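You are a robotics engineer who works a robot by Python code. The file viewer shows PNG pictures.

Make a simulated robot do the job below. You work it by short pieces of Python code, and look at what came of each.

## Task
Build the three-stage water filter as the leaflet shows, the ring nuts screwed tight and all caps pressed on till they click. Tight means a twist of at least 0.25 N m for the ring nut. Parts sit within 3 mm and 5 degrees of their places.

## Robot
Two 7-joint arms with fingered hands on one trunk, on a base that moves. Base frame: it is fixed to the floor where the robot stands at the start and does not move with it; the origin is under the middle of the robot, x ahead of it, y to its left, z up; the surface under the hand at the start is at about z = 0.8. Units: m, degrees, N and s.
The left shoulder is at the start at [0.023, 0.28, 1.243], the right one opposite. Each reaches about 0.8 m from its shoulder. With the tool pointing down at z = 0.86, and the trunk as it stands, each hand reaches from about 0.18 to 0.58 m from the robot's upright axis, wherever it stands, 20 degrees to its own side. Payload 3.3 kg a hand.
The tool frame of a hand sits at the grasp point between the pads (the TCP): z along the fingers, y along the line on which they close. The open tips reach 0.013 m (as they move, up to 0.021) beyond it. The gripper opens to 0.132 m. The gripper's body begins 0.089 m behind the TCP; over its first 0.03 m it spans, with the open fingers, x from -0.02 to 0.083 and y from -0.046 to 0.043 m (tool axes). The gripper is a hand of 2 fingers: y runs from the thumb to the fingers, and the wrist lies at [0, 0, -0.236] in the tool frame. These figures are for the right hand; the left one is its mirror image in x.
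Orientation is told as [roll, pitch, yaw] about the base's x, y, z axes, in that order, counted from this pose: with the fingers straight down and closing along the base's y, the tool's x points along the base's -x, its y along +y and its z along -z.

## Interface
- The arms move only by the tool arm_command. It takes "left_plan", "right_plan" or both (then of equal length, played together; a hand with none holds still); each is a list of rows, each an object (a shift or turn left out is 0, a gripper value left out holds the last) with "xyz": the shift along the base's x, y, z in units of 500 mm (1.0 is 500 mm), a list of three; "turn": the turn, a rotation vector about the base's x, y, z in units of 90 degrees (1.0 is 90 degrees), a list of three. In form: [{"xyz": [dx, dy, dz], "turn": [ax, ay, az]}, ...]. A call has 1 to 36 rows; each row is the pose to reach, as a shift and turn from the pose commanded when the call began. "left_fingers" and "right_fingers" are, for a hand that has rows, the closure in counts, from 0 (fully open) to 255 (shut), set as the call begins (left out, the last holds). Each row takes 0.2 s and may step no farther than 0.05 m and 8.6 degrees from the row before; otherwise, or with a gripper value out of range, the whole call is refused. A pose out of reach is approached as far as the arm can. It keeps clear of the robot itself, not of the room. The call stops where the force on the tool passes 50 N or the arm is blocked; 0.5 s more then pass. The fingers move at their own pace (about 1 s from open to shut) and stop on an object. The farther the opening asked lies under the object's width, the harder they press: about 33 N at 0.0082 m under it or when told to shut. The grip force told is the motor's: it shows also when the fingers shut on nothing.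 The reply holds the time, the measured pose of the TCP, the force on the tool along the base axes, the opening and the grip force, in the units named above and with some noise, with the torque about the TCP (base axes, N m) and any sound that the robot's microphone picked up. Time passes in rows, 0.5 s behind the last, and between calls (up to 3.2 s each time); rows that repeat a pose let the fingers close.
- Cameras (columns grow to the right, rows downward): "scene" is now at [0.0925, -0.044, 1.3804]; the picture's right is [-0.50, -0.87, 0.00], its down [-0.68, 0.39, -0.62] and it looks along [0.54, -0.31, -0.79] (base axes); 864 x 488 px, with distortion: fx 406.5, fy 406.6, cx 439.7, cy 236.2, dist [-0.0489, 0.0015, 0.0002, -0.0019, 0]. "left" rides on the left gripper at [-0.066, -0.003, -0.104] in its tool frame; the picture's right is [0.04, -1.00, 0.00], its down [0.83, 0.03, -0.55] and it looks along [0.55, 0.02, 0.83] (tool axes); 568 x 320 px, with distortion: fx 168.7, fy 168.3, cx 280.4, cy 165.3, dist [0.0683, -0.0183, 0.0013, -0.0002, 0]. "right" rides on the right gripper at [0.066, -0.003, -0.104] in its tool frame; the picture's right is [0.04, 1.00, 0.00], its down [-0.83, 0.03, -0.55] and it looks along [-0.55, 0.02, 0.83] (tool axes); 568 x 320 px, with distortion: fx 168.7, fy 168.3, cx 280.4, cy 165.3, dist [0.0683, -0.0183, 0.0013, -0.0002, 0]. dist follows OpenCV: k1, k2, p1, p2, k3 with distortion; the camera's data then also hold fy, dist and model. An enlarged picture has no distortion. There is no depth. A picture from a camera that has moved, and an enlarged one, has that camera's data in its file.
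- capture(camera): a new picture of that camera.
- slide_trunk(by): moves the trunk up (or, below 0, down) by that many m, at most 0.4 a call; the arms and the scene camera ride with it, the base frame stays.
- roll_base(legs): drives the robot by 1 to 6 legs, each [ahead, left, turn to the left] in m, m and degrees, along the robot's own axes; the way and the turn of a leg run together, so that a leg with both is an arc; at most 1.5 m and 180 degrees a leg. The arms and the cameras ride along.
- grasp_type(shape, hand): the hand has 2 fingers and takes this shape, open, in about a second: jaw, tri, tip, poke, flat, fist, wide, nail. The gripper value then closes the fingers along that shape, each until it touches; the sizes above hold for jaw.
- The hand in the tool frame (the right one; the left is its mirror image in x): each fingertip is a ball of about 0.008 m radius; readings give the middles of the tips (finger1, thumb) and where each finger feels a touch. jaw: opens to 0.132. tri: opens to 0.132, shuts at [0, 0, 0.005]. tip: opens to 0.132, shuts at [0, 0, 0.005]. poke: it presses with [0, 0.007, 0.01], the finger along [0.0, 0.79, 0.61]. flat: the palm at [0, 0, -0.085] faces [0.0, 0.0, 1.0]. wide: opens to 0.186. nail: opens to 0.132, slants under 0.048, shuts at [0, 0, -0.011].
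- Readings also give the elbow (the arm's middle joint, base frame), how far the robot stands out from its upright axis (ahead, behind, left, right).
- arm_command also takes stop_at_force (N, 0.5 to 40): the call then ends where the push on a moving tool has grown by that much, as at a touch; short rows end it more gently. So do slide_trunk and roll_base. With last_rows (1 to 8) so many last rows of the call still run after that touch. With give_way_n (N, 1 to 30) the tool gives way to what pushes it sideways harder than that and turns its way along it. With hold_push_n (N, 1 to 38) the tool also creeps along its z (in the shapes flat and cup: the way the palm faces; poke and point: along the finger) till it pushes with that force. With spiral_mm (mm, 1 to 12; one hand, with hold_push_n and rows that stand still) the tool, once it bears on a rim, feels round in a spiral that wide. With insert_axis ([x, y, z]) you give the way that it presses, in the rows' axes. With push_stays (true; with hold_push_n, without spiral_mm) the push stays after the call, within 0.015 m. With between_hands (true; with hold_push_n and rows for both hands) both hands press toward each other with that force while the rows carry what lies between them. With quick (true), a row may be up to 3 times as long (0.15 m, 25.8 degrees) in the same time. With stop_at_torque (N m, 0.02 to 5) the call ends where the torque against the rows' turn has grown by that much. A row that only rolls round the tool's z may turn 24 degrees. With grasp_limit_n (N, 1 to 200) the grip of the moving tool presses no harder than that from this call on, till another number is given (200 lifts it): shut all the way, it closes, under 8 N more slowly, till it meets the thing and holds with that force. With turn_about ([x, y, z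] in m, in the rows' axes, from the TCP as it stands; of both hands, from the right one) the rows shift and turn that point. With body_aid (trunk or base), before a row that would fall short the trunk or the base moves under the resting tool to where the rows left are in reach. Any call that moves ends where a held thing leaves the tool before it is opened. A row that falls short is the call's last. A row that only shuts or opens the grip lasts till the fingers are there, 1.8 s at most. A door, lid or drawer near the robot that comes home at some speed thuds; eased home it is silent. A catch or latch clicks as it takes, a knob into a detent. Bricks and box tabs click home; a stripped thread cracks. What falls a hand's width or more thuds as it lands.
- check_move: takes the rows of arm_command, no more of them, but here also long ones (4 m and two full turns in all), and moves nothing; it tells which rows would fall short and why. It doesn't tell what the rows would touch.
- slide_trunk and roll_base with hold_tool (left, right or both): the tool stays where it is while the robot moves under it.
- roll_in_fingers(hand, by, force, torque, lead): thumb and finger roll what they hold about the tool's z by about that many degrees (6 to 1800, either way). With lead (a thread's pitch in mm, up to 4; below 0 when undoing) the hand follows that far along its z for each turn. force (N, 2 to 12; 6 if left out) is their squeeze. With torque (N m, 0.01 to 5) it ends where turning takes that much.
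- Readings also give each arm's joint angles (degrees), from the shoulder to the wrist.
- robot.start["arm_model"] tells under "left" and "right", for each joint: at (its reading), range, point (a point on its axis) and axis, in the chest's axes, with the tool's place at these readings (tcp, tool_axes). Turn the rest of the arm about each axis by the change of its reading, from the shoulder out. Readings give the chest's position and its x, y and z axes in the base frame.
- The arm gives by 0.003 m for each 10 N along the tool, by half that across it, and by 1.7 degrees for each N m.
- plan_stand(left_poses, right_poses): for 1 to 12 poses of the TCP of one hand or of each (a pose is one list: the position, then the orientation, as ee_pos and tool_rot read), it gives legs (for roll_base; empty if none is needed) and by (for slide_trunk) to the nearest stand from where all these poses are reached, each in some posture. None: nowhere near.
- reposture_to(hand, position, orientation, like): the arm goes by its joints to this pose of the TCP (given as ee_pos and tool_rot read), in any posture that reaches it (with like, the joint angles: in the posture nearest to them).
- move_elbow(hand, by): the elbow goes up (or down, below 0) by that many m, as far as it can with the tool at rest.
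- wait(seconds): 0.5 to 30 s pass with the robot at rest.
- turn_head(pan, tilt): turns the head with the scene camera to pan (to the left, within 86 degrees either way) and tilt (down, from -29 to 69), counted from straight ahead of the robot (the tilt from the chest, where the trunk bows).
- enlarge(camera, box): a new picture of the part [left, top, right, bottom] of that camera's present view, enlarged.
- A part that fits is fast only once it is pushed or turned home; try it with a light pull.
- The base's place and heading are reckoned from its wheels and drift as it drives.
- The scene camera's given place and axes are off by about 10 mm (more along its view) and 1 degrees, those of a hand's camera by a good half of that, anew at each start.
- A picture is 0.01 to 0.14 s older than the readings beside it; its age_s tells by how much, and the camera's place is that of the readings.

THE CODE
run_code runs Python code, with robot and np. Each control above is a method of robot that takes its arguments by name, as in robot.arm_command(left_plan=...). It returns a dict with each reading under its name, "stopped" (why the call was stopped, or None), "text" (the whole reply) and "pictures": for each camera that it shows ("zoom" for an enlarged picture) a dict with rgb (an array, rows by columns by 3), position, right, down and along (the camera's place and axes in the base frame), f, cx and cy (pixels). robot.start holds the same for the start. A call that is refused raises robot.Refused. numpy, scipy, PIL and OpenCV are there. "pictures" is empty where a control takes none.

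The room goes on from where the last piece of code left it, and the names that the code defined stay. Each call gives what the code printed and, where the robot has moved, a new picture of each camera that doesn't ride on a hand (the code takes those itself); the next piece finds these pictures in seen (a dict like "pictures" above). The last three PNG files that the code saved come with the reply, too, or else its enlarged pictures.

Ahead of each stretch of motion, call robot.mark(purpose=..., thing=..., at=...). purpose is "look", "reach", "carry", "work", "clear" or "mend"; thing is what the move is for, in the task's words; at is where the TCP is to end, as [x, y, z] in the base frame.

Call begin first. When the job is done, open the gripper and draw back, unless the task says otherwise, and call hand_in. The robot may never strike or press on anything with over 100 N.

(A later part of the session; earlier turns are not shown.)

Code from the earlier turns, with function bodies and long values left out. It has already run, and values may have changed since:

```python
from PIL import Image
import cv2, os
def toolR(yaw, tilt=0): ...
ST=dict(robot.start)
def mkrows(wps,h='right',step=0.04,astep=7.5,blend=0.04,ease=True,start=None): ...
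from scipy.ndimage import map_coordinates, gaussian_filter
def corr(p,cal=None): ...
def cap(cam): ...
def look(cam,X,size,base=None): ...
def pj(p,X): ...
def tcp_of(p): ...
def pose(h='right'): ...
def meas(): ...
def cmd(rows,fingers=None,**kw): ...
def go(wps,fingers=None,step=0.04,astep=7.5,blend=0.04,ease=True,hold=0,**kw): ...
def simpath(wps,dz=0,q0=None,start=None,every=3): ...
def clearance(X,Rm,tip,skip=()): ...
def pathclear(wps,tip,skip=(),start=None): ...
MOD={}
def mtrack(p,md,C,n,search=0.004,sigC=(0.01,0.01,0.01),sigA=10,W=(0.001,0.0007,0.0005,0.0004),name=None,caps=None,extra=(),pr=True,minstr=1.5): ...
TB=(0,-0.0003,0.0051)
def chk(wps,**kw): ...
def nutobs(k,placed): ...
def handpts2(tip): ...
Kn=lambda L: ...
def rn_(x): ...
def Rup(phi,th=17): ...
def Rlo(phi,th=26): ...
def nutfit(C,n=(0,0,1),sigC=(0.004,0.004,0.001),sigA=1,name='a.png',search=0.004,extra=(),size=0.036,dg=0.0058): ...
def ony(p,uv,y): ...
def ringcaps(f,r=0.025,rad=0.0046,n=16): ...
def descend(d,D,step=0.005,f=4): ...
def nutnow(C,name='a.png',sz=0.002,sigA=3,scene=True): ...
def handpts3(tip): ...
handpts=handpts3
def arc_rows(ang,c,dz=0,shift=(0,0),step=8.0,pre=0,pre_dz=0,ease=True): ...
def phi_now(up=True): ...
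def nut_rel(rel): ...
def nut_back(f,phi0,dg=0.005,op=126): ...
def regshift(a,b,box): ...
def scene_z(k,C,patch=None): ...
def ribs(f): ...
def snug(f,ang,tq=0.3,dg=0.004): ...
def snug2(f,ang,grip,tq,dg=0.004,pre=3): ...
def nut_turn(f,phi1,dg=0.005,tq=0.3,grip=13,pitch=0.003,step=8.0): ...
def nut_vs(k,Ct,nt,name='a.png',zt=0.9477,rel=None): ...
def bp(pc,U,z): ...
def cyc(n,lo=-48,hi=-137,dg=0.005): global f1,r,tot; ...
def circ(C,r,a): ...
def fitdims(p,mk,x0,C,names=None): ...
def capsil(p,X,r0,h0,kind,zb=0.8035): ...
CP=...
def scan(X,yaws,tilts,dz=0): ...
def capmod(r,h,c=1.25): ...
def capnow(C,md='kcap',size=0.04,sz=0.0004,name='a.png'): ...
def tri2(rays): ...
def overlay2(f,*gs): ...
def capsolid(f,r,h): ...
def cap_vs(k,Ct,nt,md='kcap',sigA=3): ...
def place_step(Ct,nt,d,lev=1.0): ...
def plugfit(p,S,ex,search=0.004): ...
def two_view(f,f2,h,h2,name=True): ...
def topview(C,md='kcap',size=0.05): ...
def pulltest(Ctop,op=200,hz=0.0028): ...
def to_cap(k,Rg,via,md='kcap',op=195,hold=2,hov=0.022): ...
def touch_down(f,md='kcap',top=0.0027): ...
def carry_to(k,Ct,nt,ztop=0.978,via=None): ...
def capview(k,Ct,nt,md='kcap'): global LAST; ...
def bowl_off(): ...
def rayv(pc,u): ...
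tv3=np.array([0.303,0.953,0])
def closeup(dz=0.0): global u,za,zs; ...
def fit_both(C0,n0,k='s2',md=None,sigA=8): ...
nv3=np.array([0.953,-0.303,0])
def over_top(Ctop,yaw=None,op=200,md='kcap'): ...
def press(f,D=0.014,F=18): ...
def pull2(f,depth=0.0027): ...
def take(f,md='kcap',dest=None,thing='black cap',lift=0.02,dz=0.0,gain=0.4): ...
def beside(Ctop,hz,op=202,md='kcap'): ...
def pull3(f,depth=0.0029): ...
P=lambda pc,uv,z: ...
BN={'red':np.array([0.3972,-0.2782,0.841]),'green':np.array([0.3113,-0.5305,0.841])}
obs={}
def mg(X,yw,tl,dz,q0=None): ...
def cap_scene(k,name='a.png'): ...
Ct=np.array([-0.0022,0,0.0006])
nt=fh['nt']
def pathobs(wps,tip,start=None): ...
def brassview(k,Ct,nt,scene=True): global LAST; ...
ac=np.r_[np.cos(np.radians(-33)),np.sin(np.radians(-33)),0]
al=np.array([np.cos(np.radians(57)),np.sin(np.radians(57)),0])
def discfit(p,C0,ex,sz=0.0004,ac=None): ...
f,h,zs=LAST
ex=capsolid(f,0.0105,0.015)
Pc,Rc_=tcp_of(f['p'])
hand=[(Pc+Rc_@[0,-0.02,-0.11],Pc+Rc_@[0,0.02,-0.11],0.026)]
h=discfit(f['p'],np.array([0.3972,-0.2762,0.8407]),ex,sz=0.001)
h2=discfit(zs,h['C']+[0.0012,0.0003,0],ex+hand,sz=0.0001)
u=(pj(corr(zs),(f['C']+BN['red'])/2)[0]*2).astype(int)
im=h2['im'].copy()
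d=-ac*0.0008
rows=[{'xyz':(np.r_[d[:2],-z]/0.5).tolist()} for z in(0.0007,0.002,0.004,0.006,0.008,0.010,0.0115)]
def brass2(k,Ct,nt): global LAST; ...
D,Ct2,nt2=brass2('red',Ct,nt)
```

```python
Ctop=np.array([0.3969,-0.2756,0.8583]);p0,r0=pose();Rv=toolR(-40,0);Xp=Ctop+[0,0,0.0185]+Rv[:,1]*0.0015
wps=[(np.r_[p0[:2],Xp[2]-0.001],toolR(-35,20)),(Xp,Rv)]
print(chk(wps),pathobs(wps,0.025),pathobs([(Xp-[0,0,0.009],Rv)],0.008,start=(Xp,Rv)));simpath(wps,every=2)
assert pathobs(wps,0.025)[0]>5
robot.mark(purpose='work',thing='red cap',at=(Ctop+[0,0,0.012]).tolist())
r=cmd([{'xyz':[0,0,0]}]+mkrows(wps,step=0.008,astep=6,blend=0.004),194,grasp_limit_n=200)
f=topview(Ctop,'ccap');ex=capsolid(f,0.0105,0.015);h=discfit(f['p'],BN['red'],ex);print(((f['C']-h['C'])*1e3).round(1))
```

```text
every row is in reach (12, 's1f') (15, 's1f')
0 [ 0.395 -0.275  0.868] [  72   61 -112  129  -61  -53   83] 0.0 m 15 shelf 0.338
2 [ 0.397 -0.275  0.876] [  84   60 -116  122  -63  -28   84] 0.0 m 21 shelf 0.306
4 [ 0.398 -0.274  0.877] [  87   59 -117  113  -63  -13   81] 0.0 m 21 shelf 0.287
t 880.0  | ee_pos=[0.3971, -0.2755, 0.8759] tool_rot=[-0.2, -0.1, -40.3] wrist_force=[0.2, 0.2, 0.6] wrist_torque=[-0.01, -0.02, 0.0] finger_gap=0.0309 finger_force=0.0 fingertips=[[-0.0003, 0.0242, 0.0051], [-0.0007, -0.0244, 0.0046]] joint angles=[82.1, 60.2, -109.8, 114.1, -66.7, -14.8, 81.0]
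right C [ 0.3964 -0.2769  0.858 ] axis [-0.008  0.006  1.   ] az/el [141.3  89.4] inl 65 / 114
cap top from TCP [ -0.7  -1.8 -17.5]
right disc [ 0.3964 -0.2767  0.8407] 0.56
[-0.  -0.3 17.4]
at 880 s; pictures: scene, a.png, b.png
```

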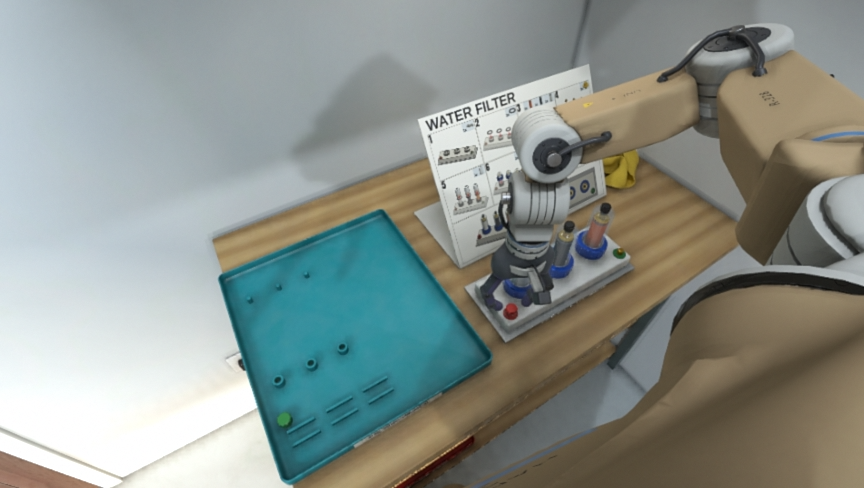

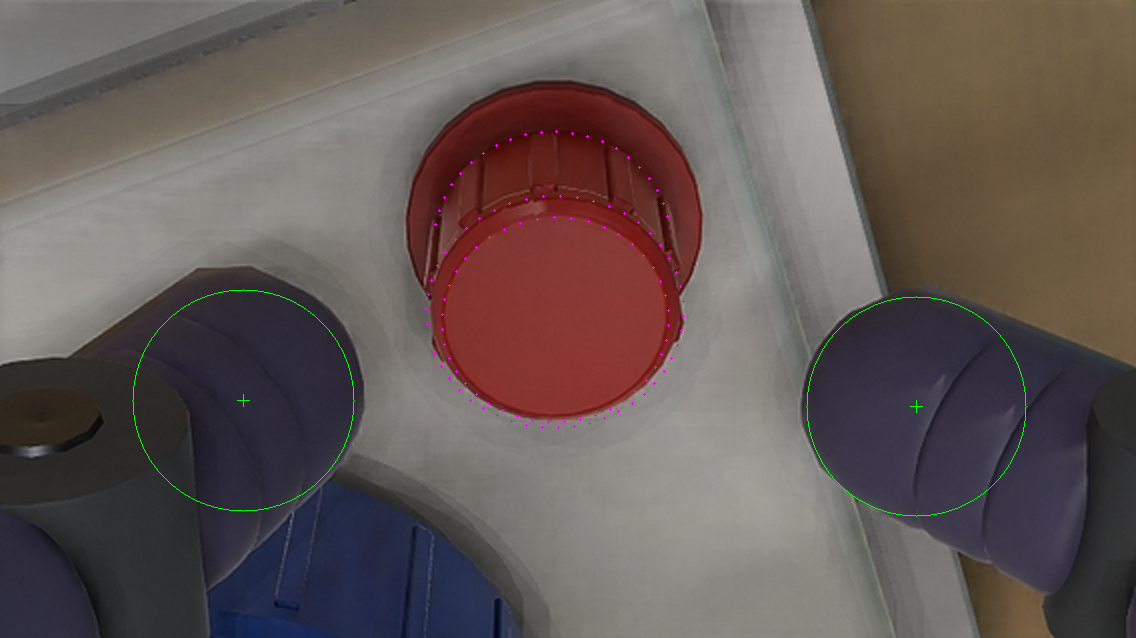

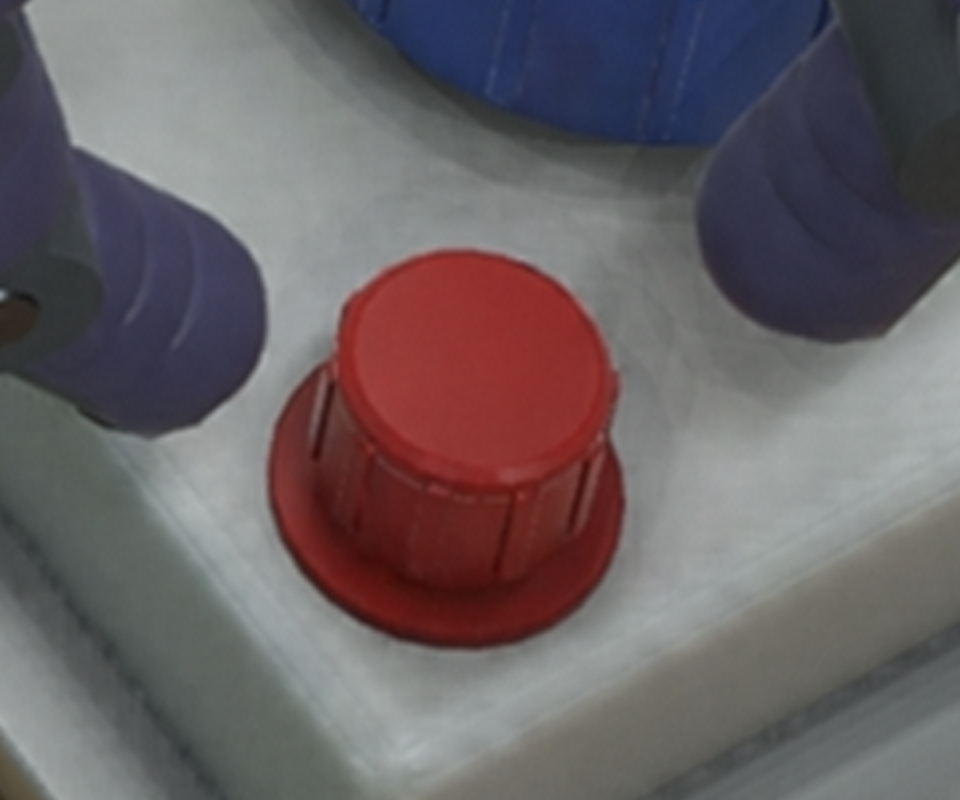

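```python
Cc=f['C'].copy();r=press(f,0.018);print(r.get('heard'),meas()[0])
```

```text
t 883.8 STOP:stopped in row 11 (right hand): the force on the tool changed by as much as was asked; the commanded pose now  | ee_pos=[0.3976, -0.2764, 0.8669] tool_rot=[-0.2, -0.2, -40.3] wrist_force=[0.7, -1.3, 2.6] wrist_torque=[-0.07, 0.01, -0.03] finger_gap=0.0002 finger_force=32.8 fingertips=[[0.001, 0.006, 0.0042], [0.0006, -0.0035, 0.003]] joint angles=[81.9, 59.6, -111.8, 112.8, -64.4, -15.2, 80.0]
   extra {'heard': 'snap'}
snap [ 0.3978 -0.2762  0.8674]
at 884 s; pictures: scene
```

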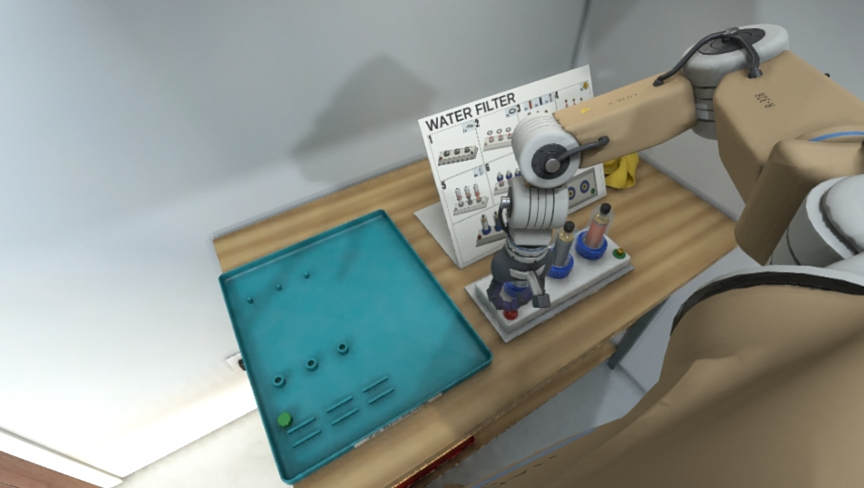

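```python
robot.mark(purpose='clear',thing='red cap',at=[0.398,-0.276,0.893])
r=go([(pose()[0]+[0,0,0.027],None)],step=0.014);print(r.get('heard'))
f=topview(np.array([0.3966,-0.2767,0.8545]),'ccap');ex=capsolid(f,0.0105,0.015);h=discfit(f['p'],BN['red'],ex);print(((f['C']-h['C'])*1e3).round(1))
obs['redc']=(np.array([0.3968,-0.2768]),0.0108,0.856)
```

```text
t 884.8  | ee_pos=[0.3957, -0.2756, 0.8935] tool_rot=[-0.1, -0.3, -40.2] wrist_force=[0.4, -0.5, 0.1] wrist_torque=[0.0, 0.01, 0.06] finger_gap=0.0002 finger_force=32.8 fingertips=[[0.001, 0.006, 0.0042], [0.0, -0.0028, 0.0019]] joint angles=[85.4, 61.3, -110.1, 116.7, -69.0, -13.2, 82.7]
None
right C [ 0.3985 -0.2775  0.8542] axis [-0.   -0.01  1.  ] az/el [-90.8  89.4] inl 67 / 87
cap top from TCP [  1.4  -1.4 -40.4]
right disc [ 0.3976 -0.2769  0.8408] 0.56
[ 0.8 -0.6 13.4]
at 885 s; pictures: scene, a.png, b.png
```

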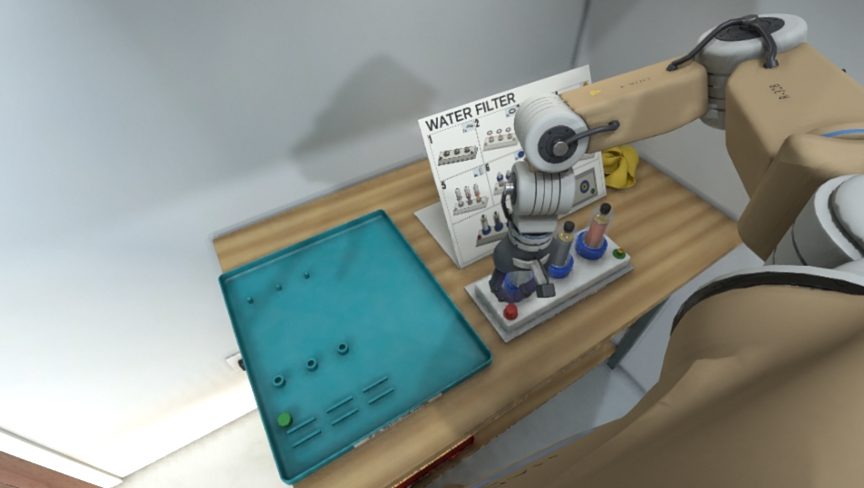

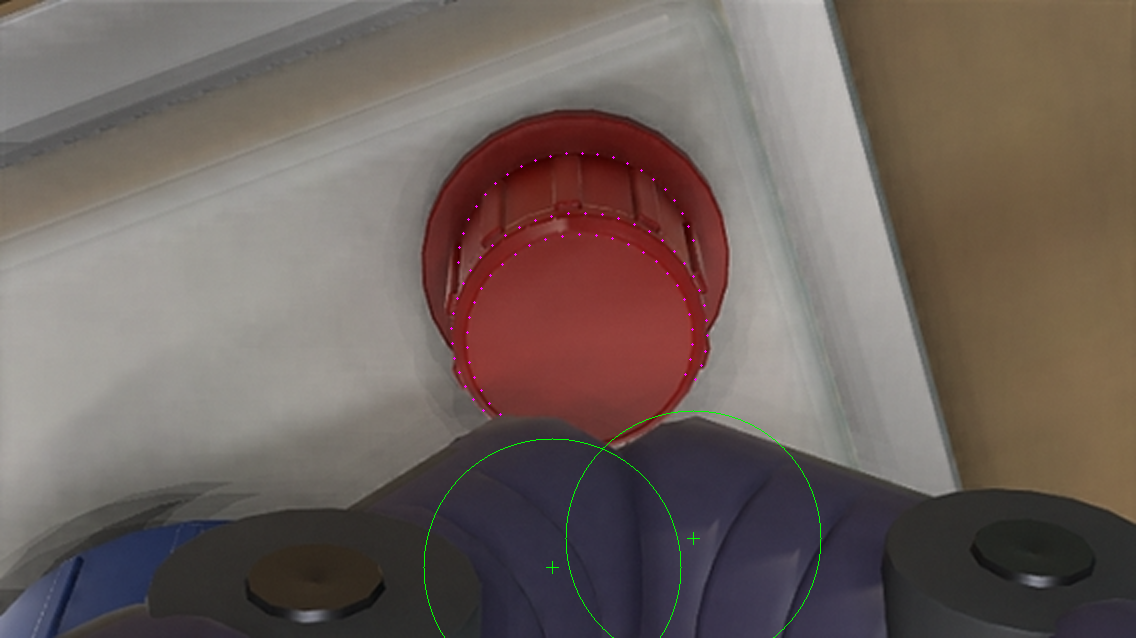

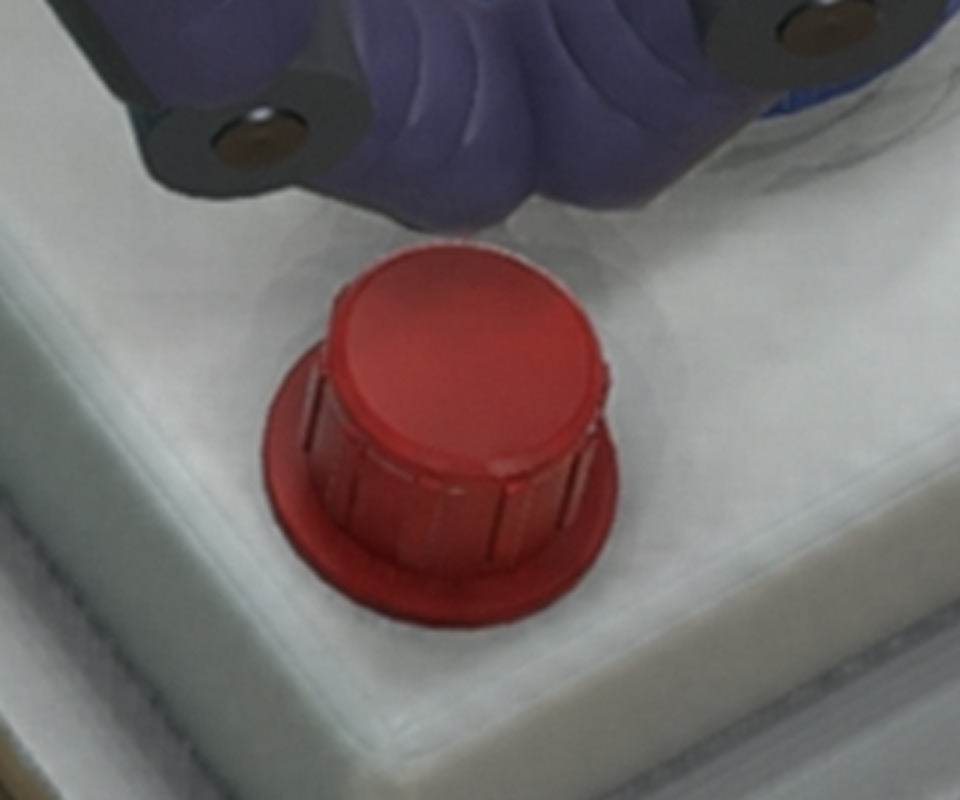

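```python
Rg=toolR(76,14);CP['green']=np.array([0.557,0.091,0.8187]);p0,r0=pose()
G=np.r_[CP['green'][:2],0.8135];Xh=G+[0,0,0.027]-Rg@np.array(TB)
wps=[(p0+[0.015,0.075,0.01],toolR(-30,3)),(Xh+[-0.012,-0.025,0.04],Rg),(Xh,Rg)]
print(chk(wps),pathobs(wps,0.023),pathclear(wps,0.023,skip=('green',)));simpath(wps,every=4)
assert pathobs(wps,0.023)[0]>8
robot.mark(purpose='reach',thing='green cap',at=(G+nv3*0.014-Rg@np.array(TB)).tolist())
r=go(wps,fingers=199,astep=8.3,blend=0.05,grasp_limit_n=200);print(r.get('heard'))
f=capnow(CP['green'],'ccap',size=0.06,sz=0.0006)
```

```text
every row is in reach (22, 's1b') (0.0216, 's1')
0 [ 0.401 -0.257  0.897] [  92   56 -120  118  -64  -13   86] 0.0 m 20 shelf 0.274
4 [ 0.435 -0.155  0.901] [  93   37 -120  122  -62  -17   82] 0.0 m 22 shelf 0.233
8 [ 0.471 -0.082  0.896] [  90   25 -117  114  -58  -16   56] 0.0 m 26 shelf 0.222
12 [ 0.508 -0.009  0.891] [  87   15 -114  101  -55  -11   26] 0.0 m 29 shelf 0.224
16 [0.544 0.064 0.881] [  83    2 -110   79  -55   -1   -9] 0.0 m 25 shelf 0.242
18 [0.556 0.09  0.845] [  75   -5 -107   64  -56   -2  -18] 0.0 m 18 shelf 0.28
t 888.9  | ee_pos=[0.5556, 0.0897, 0.8454] tool_rot=[0.1, -13.8, 76.3] wrist_force=[-0.1, 0.7, 0.6] wrist_torque=[0.03, 0.0, -0.02] finger_gap=0.0284 finger_force=0.1 fingertips=[[-0.0003, 0.0221, 0.0046], [-0.0006, -0.0224, 0.0052]] joint angles=[78.8, -6.2, -114.4, 66.4, -50.8, 1.3, -12.6]
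None
right C [0.5564 0.0903 0.8185] axis [-0.001 -0.     1.   ] az/el [-155.4   89.9] inl 83 / 116
cap top from ball centre [ -0.6  -2.  -22. ] across/along closing [-2.1  0.1]
at 889 s; pictures: scene, a.png
```

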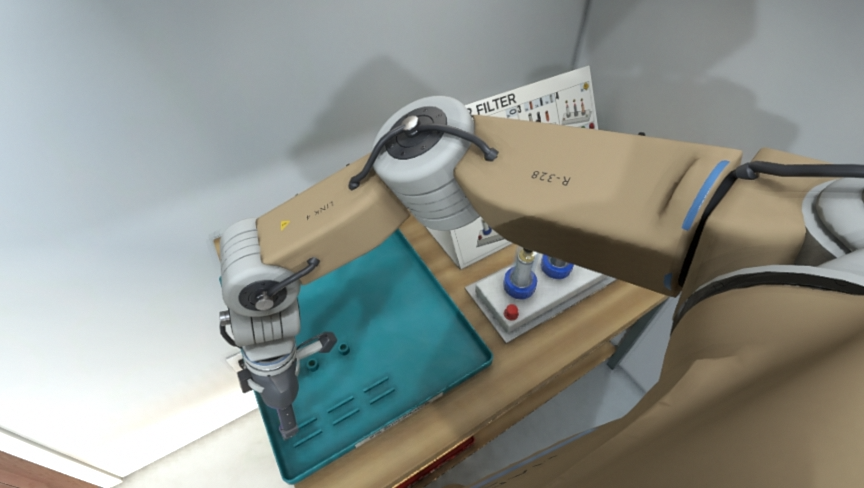

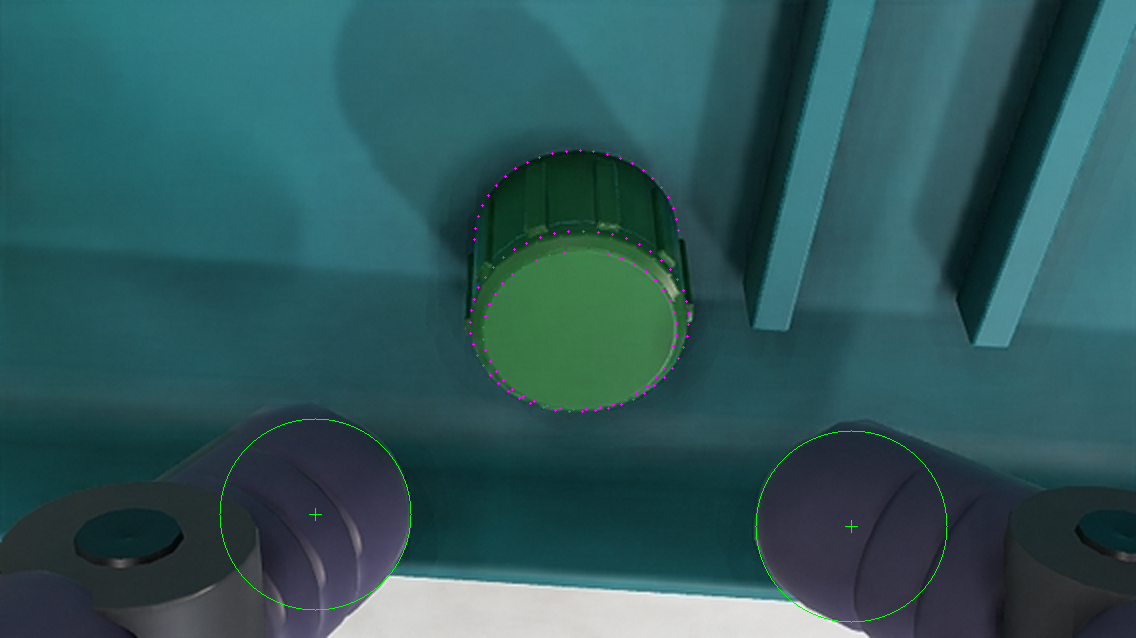

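```python
import inspect
p=cap('right');Image.fromarray(cv2.resize(p['rgb'],None,fx=2,fy=2,interpolation=cv2.INTER_CUBIC)).save('c.png')
Cg=np.array([0.5564,0.0903,0.8185])
za=look('right',Cg,0.10);Image.fromarray(cv2.resize(za['rgb'],None,fx=2,fy=2,interpolation=cv2.INTER_CUBIC)).save('d.png')
zs=look('scene',Cg,0.10);Image.fromarray(zs['rgb']).save('e.png')
```

```text
at 889 s; pictures: c.png, d.png, e.png
```

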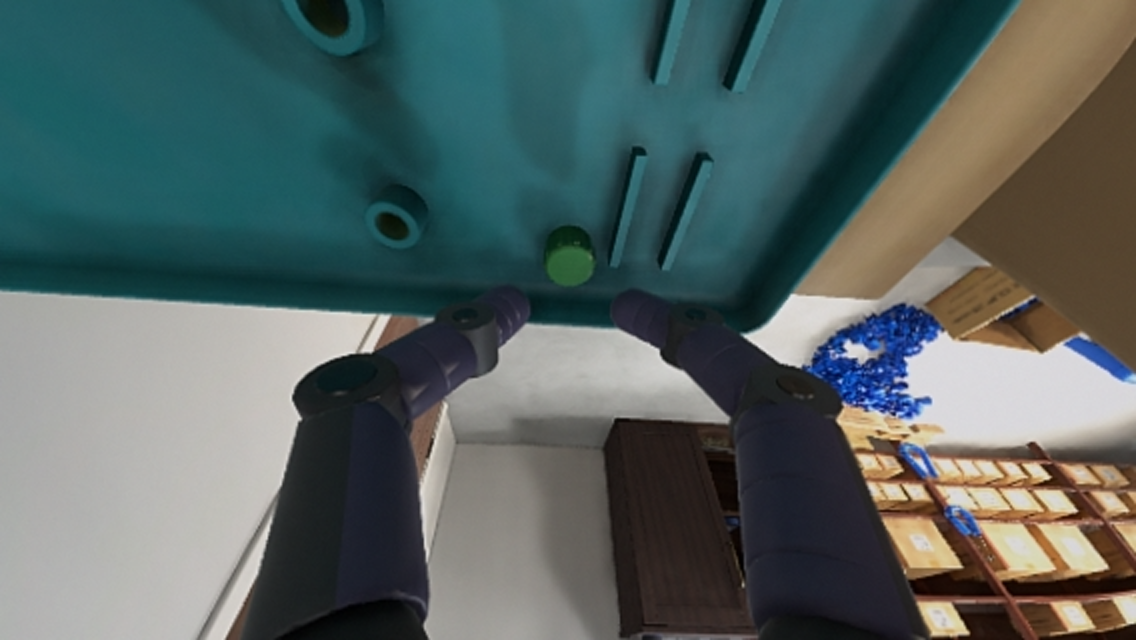

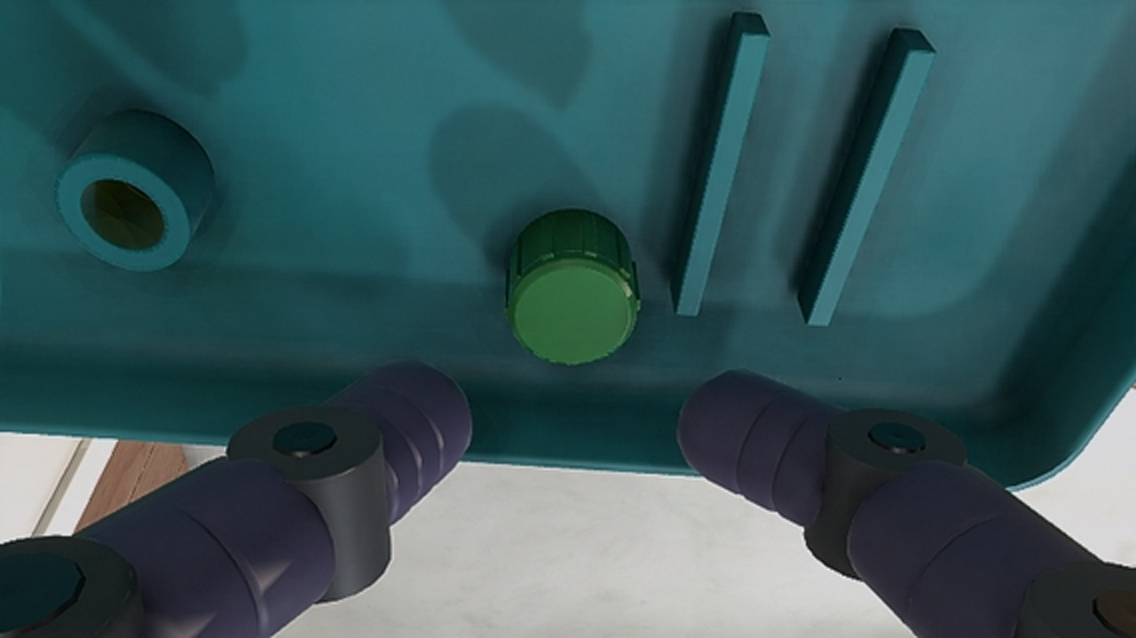

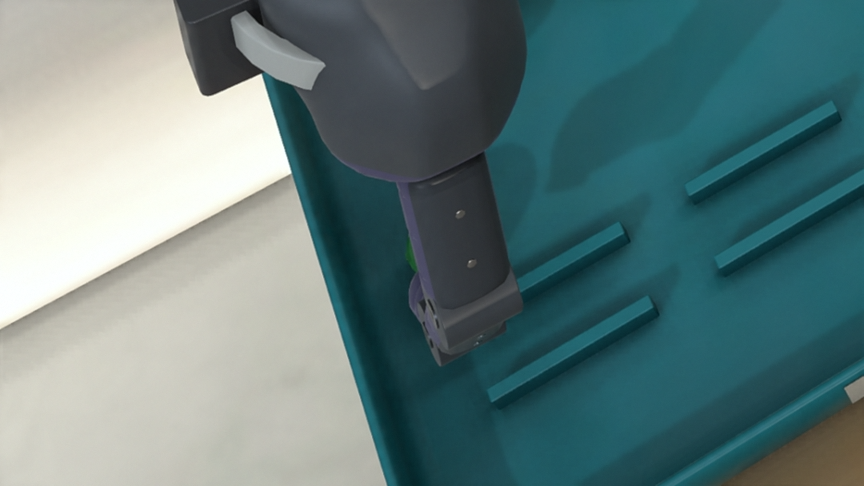

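```python
robot.mark(purpose='reach',thing='green cap',at=[0.569,0.085,0.818])
f=capnow(Cg,'ccap')
D_=-f['rel'][2]-0.0025
r=descend(f['rel']*0.7,D_,step=0.006,f=3)
f=capnow(f['C'],'ccap')
```

```text
right C [0.5564 0.0904 0.8184] axis [-0.001 -0.001  1.   ] az/el [-159.6   89.9] inl 85 / 116
cap top from ball centre [ -0.7  -2.  -22. ] across/along closing [-2.1  0.2]
t 890.5 STOP:stopped in row 4 (right hand): the force on the tool changed by as much as was asked; the commanded pose now l | ee_pos=[0.5573, 0.0898, 0.8268] tool_rot=[0.1, -13.8, 76.2] wrist_force=[-1.3, -0.4, 0.9] wrist_torque=[0.02, 0.01, 0.03] finger_gap=0.029 finger_force=0.0 fingertips=[[-0.0003, 0.0221, 0.0046], [-0.0006, -0.0224, 0.0052]] touch=[[0.0051, 0.0206, 0.0133], None] joint angles=[76.3, -7.5, -116.0, 62.2, -49.0, 1.8, -14.7]
right C [0.5561 0.0896 0.8189] axis [-0.001 -0.001  1.   ] az/el [-118.8   89.9] inl 79 / 116
cap top from ball centre [-1.4 -1.8 -3.4] across/along closing [-2.1  0.9]
at 891 s; pictures: scene, a.png
```

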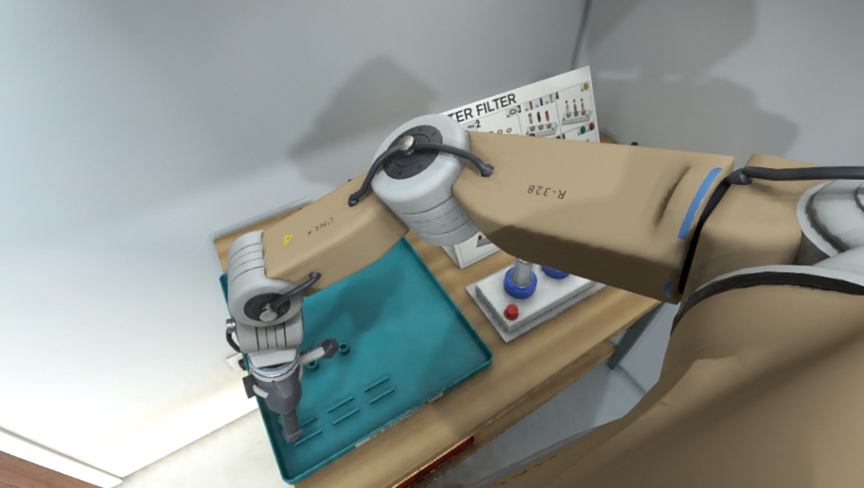

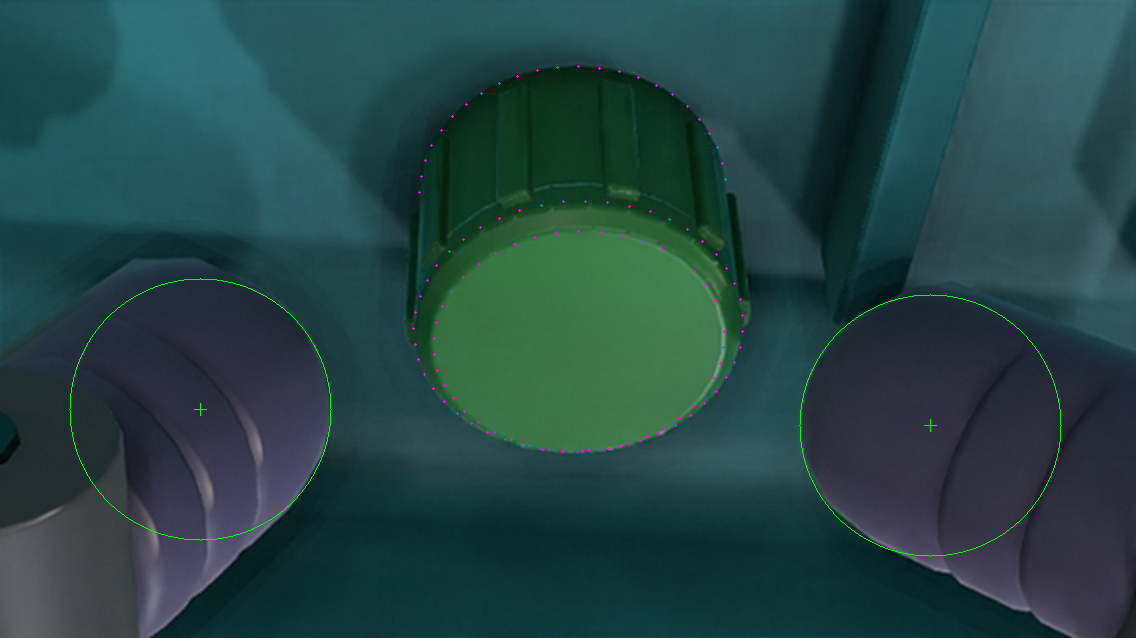

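```python
za=f['p'];pc=corr(za)
def bp_(u,z):
    u=(np.array(u,float)-0.5)/2
    d=pc['along']+pc['right']*(u[0]-pc['cx'])/pc['f']+pc['down']*(u[1]-pc['cy'])/pc['f'];t=(z-pc['position'][2])/d[2];return pc['position']+t*d
for nm,u,z in [('top left',(922,0),0.8125),('top left',(862,262),0.8125),('top right',(990,0),0.8125),('top right',(912,262),0.8125),('floor left',(858,0),0.8035),('floor left',(822,240),0.8035)]:
    X=bp_(u,z)-f['C'];print(nm,round(X@nv3*1e3,1),round(X@tv3*1e3,1))
Pc,Rc_=tcp_of(za)
for t in ST['right_fingertips']:
    X=Pc+Rc_@np.array(t)-f['C'];print('ball',round(X@nv3*1e3,1),round(X@tv3*1e3,1),round(X[2]*1e3,1))
print(pose()[0],meas()[0])
```

```text
top left -16.9 -21.9
top left -17.8 -3.1
top right -20.7 -22.3
top right -21.0 -3.4
floor left -15.7 -16.2
floor left -17.4 2.3
ball -21.6 0.8 4.1
ball 22.8 4.2 3.4
[0.5571 0.09   0.827 ] [0.5571 0.09   0.827 ]
at 891 s; pictures: none, as the robot has not moved
```

```python
p0,r0=pose()
for s in (0.014,0.016,0.018):
    X=p0+nv3*s-tv3*0.0025;X[2]=0.818
    print(s,clearance(X,r0,0.022,skip=('green',)))
Hh=handpts(0.022);print(Hh[:14].round(4))
```

```text
0.014 (0.0032, 'p1')
0.016 (0.0021, 'p1')
0.018 (0.0007, 'p1')
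[[ 0.      0.022   0.005   0.009 ]
 [ 0.      0.0262  0.0003  0.01  ]
 [ 0.      0.0305 -0.0045  0.011 ]
 [ 0.      0.0347 -0.0092  0.012 ]
 [ 0.      0.039  -0.014   0.013 ]
 [ 0.      0.039  -0.014   0.013 ]
 [ 0.      0.0417 -0.0225  0.0135]
 [ 0.      0.0443 -0.031   0.014 ]
 [ 0.      0.047  -0.0395  0.0145]
 [ 0.      0.0496 -0.048   0.015 ]
 [ 0.      0.0496 -0.048   0.015 ]
 [ 0.      0.0447 -0.059   0.0145]
 [ 0.      0.0398 -0.07    0.014 ]
 [ 0.      0.0349 -0.081   0.0135]]
at 891 s; pictures: none, as the robot has not moved
```

```python
base=-tv3*0.0026+np.array([0,0,0.0012])
rows=[{'xyz':((base+nv3*s)/0.5).tolist()} for s in (0.001,0.004,0.008,0.012,0.015)]
r=cmd(rows,207,stop_at_force=4)
f=capnow(f['C']+nv3*0.011,'ccap')
Pc,Rc_=tcp_of(f['p'])
for t in ST['right_fingertips']:
    X=Pc+Rc_@np.array(t)-Cg;print('ball',round(X@nv3*1e3,1),round(X@tv3*1e3,1),round(X[2]*1e3,1))
```

```text
t 891.9 STOP:stopped in row 4 (right hand): the force on the tool changed by as much as was asked; the commanded pose now l | ee_pos=[0.5628, 0.0858, 0.833] tool_rot=[0.1, -13.9, 76.2] wrist_force=[1.4, -1.4, 7.8] wrist_torque=[0.0, 0.07, 0.0] finger_gap=0.0242 finger_force=0.1 fingertips=[[0.0004, 0.0177, 0.005], [0.0002, -0.0209, 0.0052]] touch=[[0.0052, 0.0156, 0.0132], None] joint angles=[77.1, -6.8, -115.6, 62.1, -49.3, 2.7, -15.2]
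right C [0.5694 0.0875 0.819 ] axis [ 0. -0.  1.] az/el [-27.3  90. ] inl 35 / 98
cap top from ball centre [ 5.4  1.6 -9.2] across/along closing [ 2.8 -4.9]
ball -9.4 -3.6 9.6
ball 29.1 -0.7 9.5
at 892 s; pictures: scene, a.png
```

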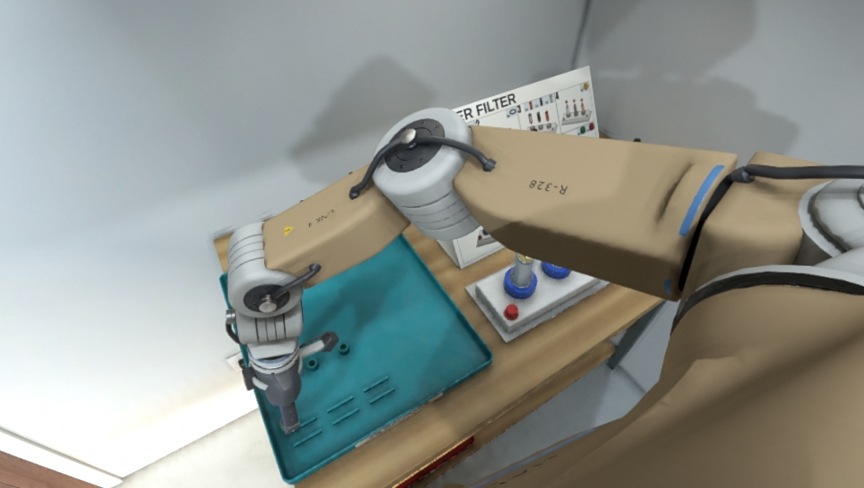

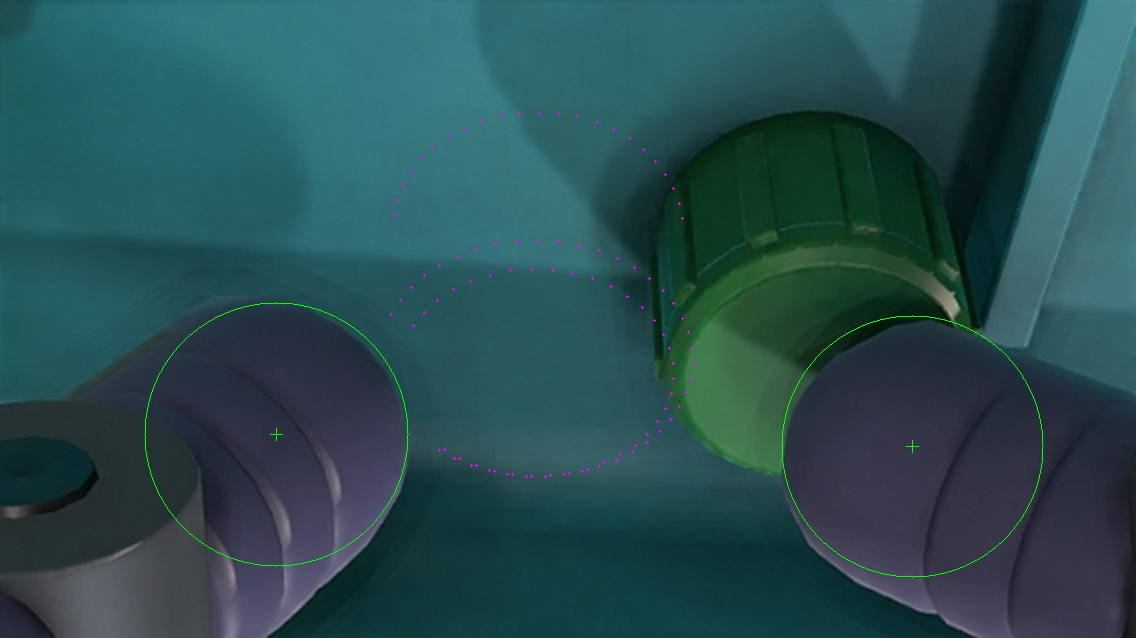

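```python
f=capnow(Cg,'ccap',sz=0.0007)
print((f['C']-Cg)@nv3*1e3,(f['C']-Cg)@tv3*1e3)
za=look('right',Cg,0.08);Image.fromarray(cv2.resize(za['rgb'],None,fx=2,fy=2,interpolation=cv2.INTER_CUBIC)).save('d.png')
print(r['text'])
```

```text
right C [0.553  0.0905 0.8185] axis [-0. -0.  1.] az/el [-150.4   90. ] inl 28 / 79
cap top from ball centre [-11.    4.6  -9.6] across/along closing [ 1.9 11.8]
-3.3262832441560786 -0.8632846725158826
time: 891.9
left_ee_pos: [0.4824, 0.4462, 1.1507]
left_tool_rot: [0.0, 0.1, -10.9]
left_wrist_force: [-0.6, -0.8, -0.5]
left_wrist_torque: [0.0, -0.02, -0.02]
left_finger_gap: 0.1318
left_finger_force: 0.1
left_shape: jaw
left_fingertips: [[-0.0003, 0.0735, 0.0043], [0.0005, -0.0758, 0.0052]]
left_joint angles: [154.4, 59.6, -121.9, 141.7, -83.4, 38.0, -104.6]
left_elbow: [0.3881, 0.6348, 1.4455]
right_ee_pos: [0.5628, 0.0858, 0.833]
right_tool_rot: [0.1, -13.9, 76.2]
right_wrist_force: [1.4, -1.4, 7.8]
right_wrist_torque: [0.0, 0.07, 0.0]
right_finger_gap: 0.0242
right_finger_force: 0.1
right_shape: jaw
right_fingertips: [[0.0004, 0.0177, 0.005], [0.0002, -0.0209, 0.0052]]
right_touch: [[0.0052, 0.0156, 0.0132], -]
right_joint angles: [77.1, -6.8, -115.6, 62.1, -49.3, 2.7, -15.2]
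right_elbow: [0.4267, -0.1261, 1.2248]
right joints allow a turn about the tool's z of: [240.0, -180.0]
trunk travel left (down, up): [-0.582, 0.178]
robot x, y, heading: [0.1824, 0.1483, -11.1]
stands out: [0.45, 0.309, 0.59, 0.336]
chest position: [0.1865, 0.1462, 1.3]
chest axes: [[0.9817, -0.1902, -0.0095], [0.1902, 0.9817, -0.0017], [0.0097, -0.0002, 1.0]]
head pan, tilt: [-37.9, 47.9]
stops so far: 1
stopped in row 4 (right hand): the force on the tool changed by as much as was asked; the commanded pose now lies on the row's line, as far along as the tool got
at 892 s; pictures: a.png, d.png
```

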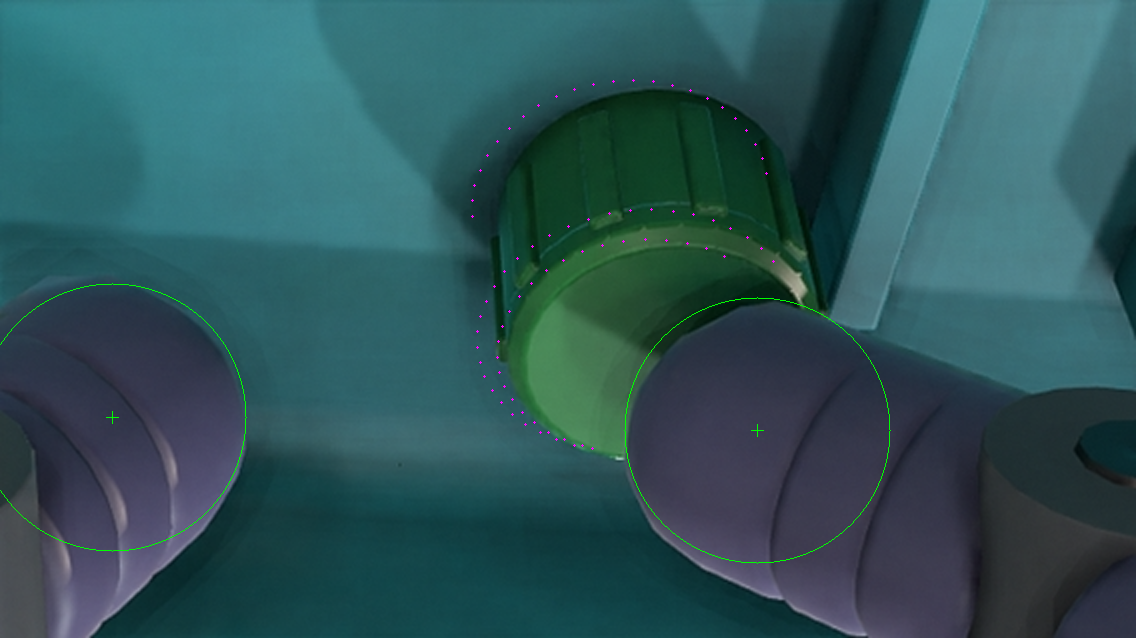

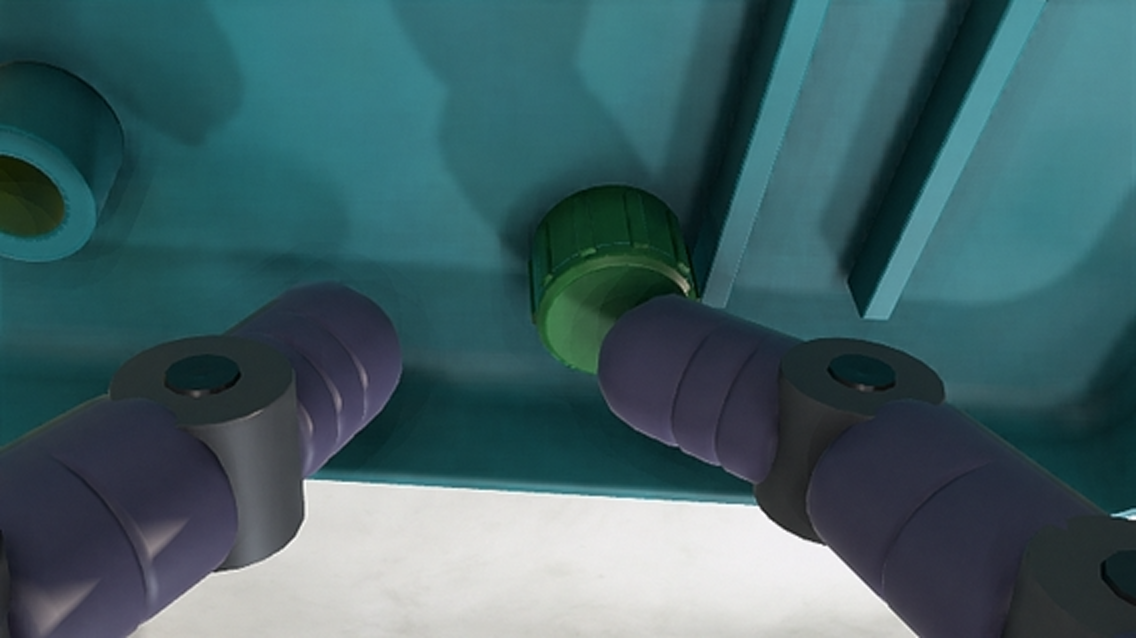

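```python
f=capnow(Cg-nv3*0.0048-tv3*0.001,'ccap',sz=0.0007,name='b.png');C0=f['C'].copy()
robot.mark(purpose='mend',thing='green cap',at=[0.572,0.083,0.833])
rows=[{'xyz':((np.array([0,0,0.0008])+nv3*s)/0.5).tolist()} for s in (0.002,0.004,0.007,0.010)]
r=cmd(rows,stop_at_force=8)
p=cap('right');za=look('right',Cg,0.06);Image.fromarray(cv2.resize(za['rgb'],None,fx=2,fy=2,interpolation=cv2.INTER_CUBIC)).save('d.png')
f=capnow(C0+nv3*0.007,'ccap',sz=0.0007)
print((f['C']-Cg)@nv3*1e3,(f['C']-Cg)@tv3*1e3)
```

```text
right C [0.5514 0.0916 0.8184] axis [-0.001 -0.001  1.   ] az/el [-141.9   89.9] inl 52 / 76
cap top from ball centre [-12.6   5.7  -9.8] across/along closing [ 2.5 13.6]
t 893.2  | ee_pos=[0.5701, 0.0826, 0.8347] tool_rot=[0.6, -14.0, 76.2] wrist_force=[-1.8, -0.8, 12.8] wrist_torque=[0.05, 0.36, 0.0] finger_gap=0.027 finger_force=0.1 fingertips=[[-0.0005, 0.0261, 0.0074], [0.0002, -0.0209, 0.0052]] touch=[[0.0054, 0.0262, 0.0155], None] joint angles=[77.3, -7.9, -116.1, 58.3, -49.4, 5.8, -17.0]
right C [0.5557 0.0919 0.8184] axis [0.001 0.    1.   ] az/el [ 4.9 89.9] inl 31 / 85
cap top from ball centre [-15.5   7.8 -10.9] across/along closing [ 3.9 16.8]
-1.2016551483134223 1.3266675274348065
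at 893 s; pictures: scene, b.png, d.png, a.png
```

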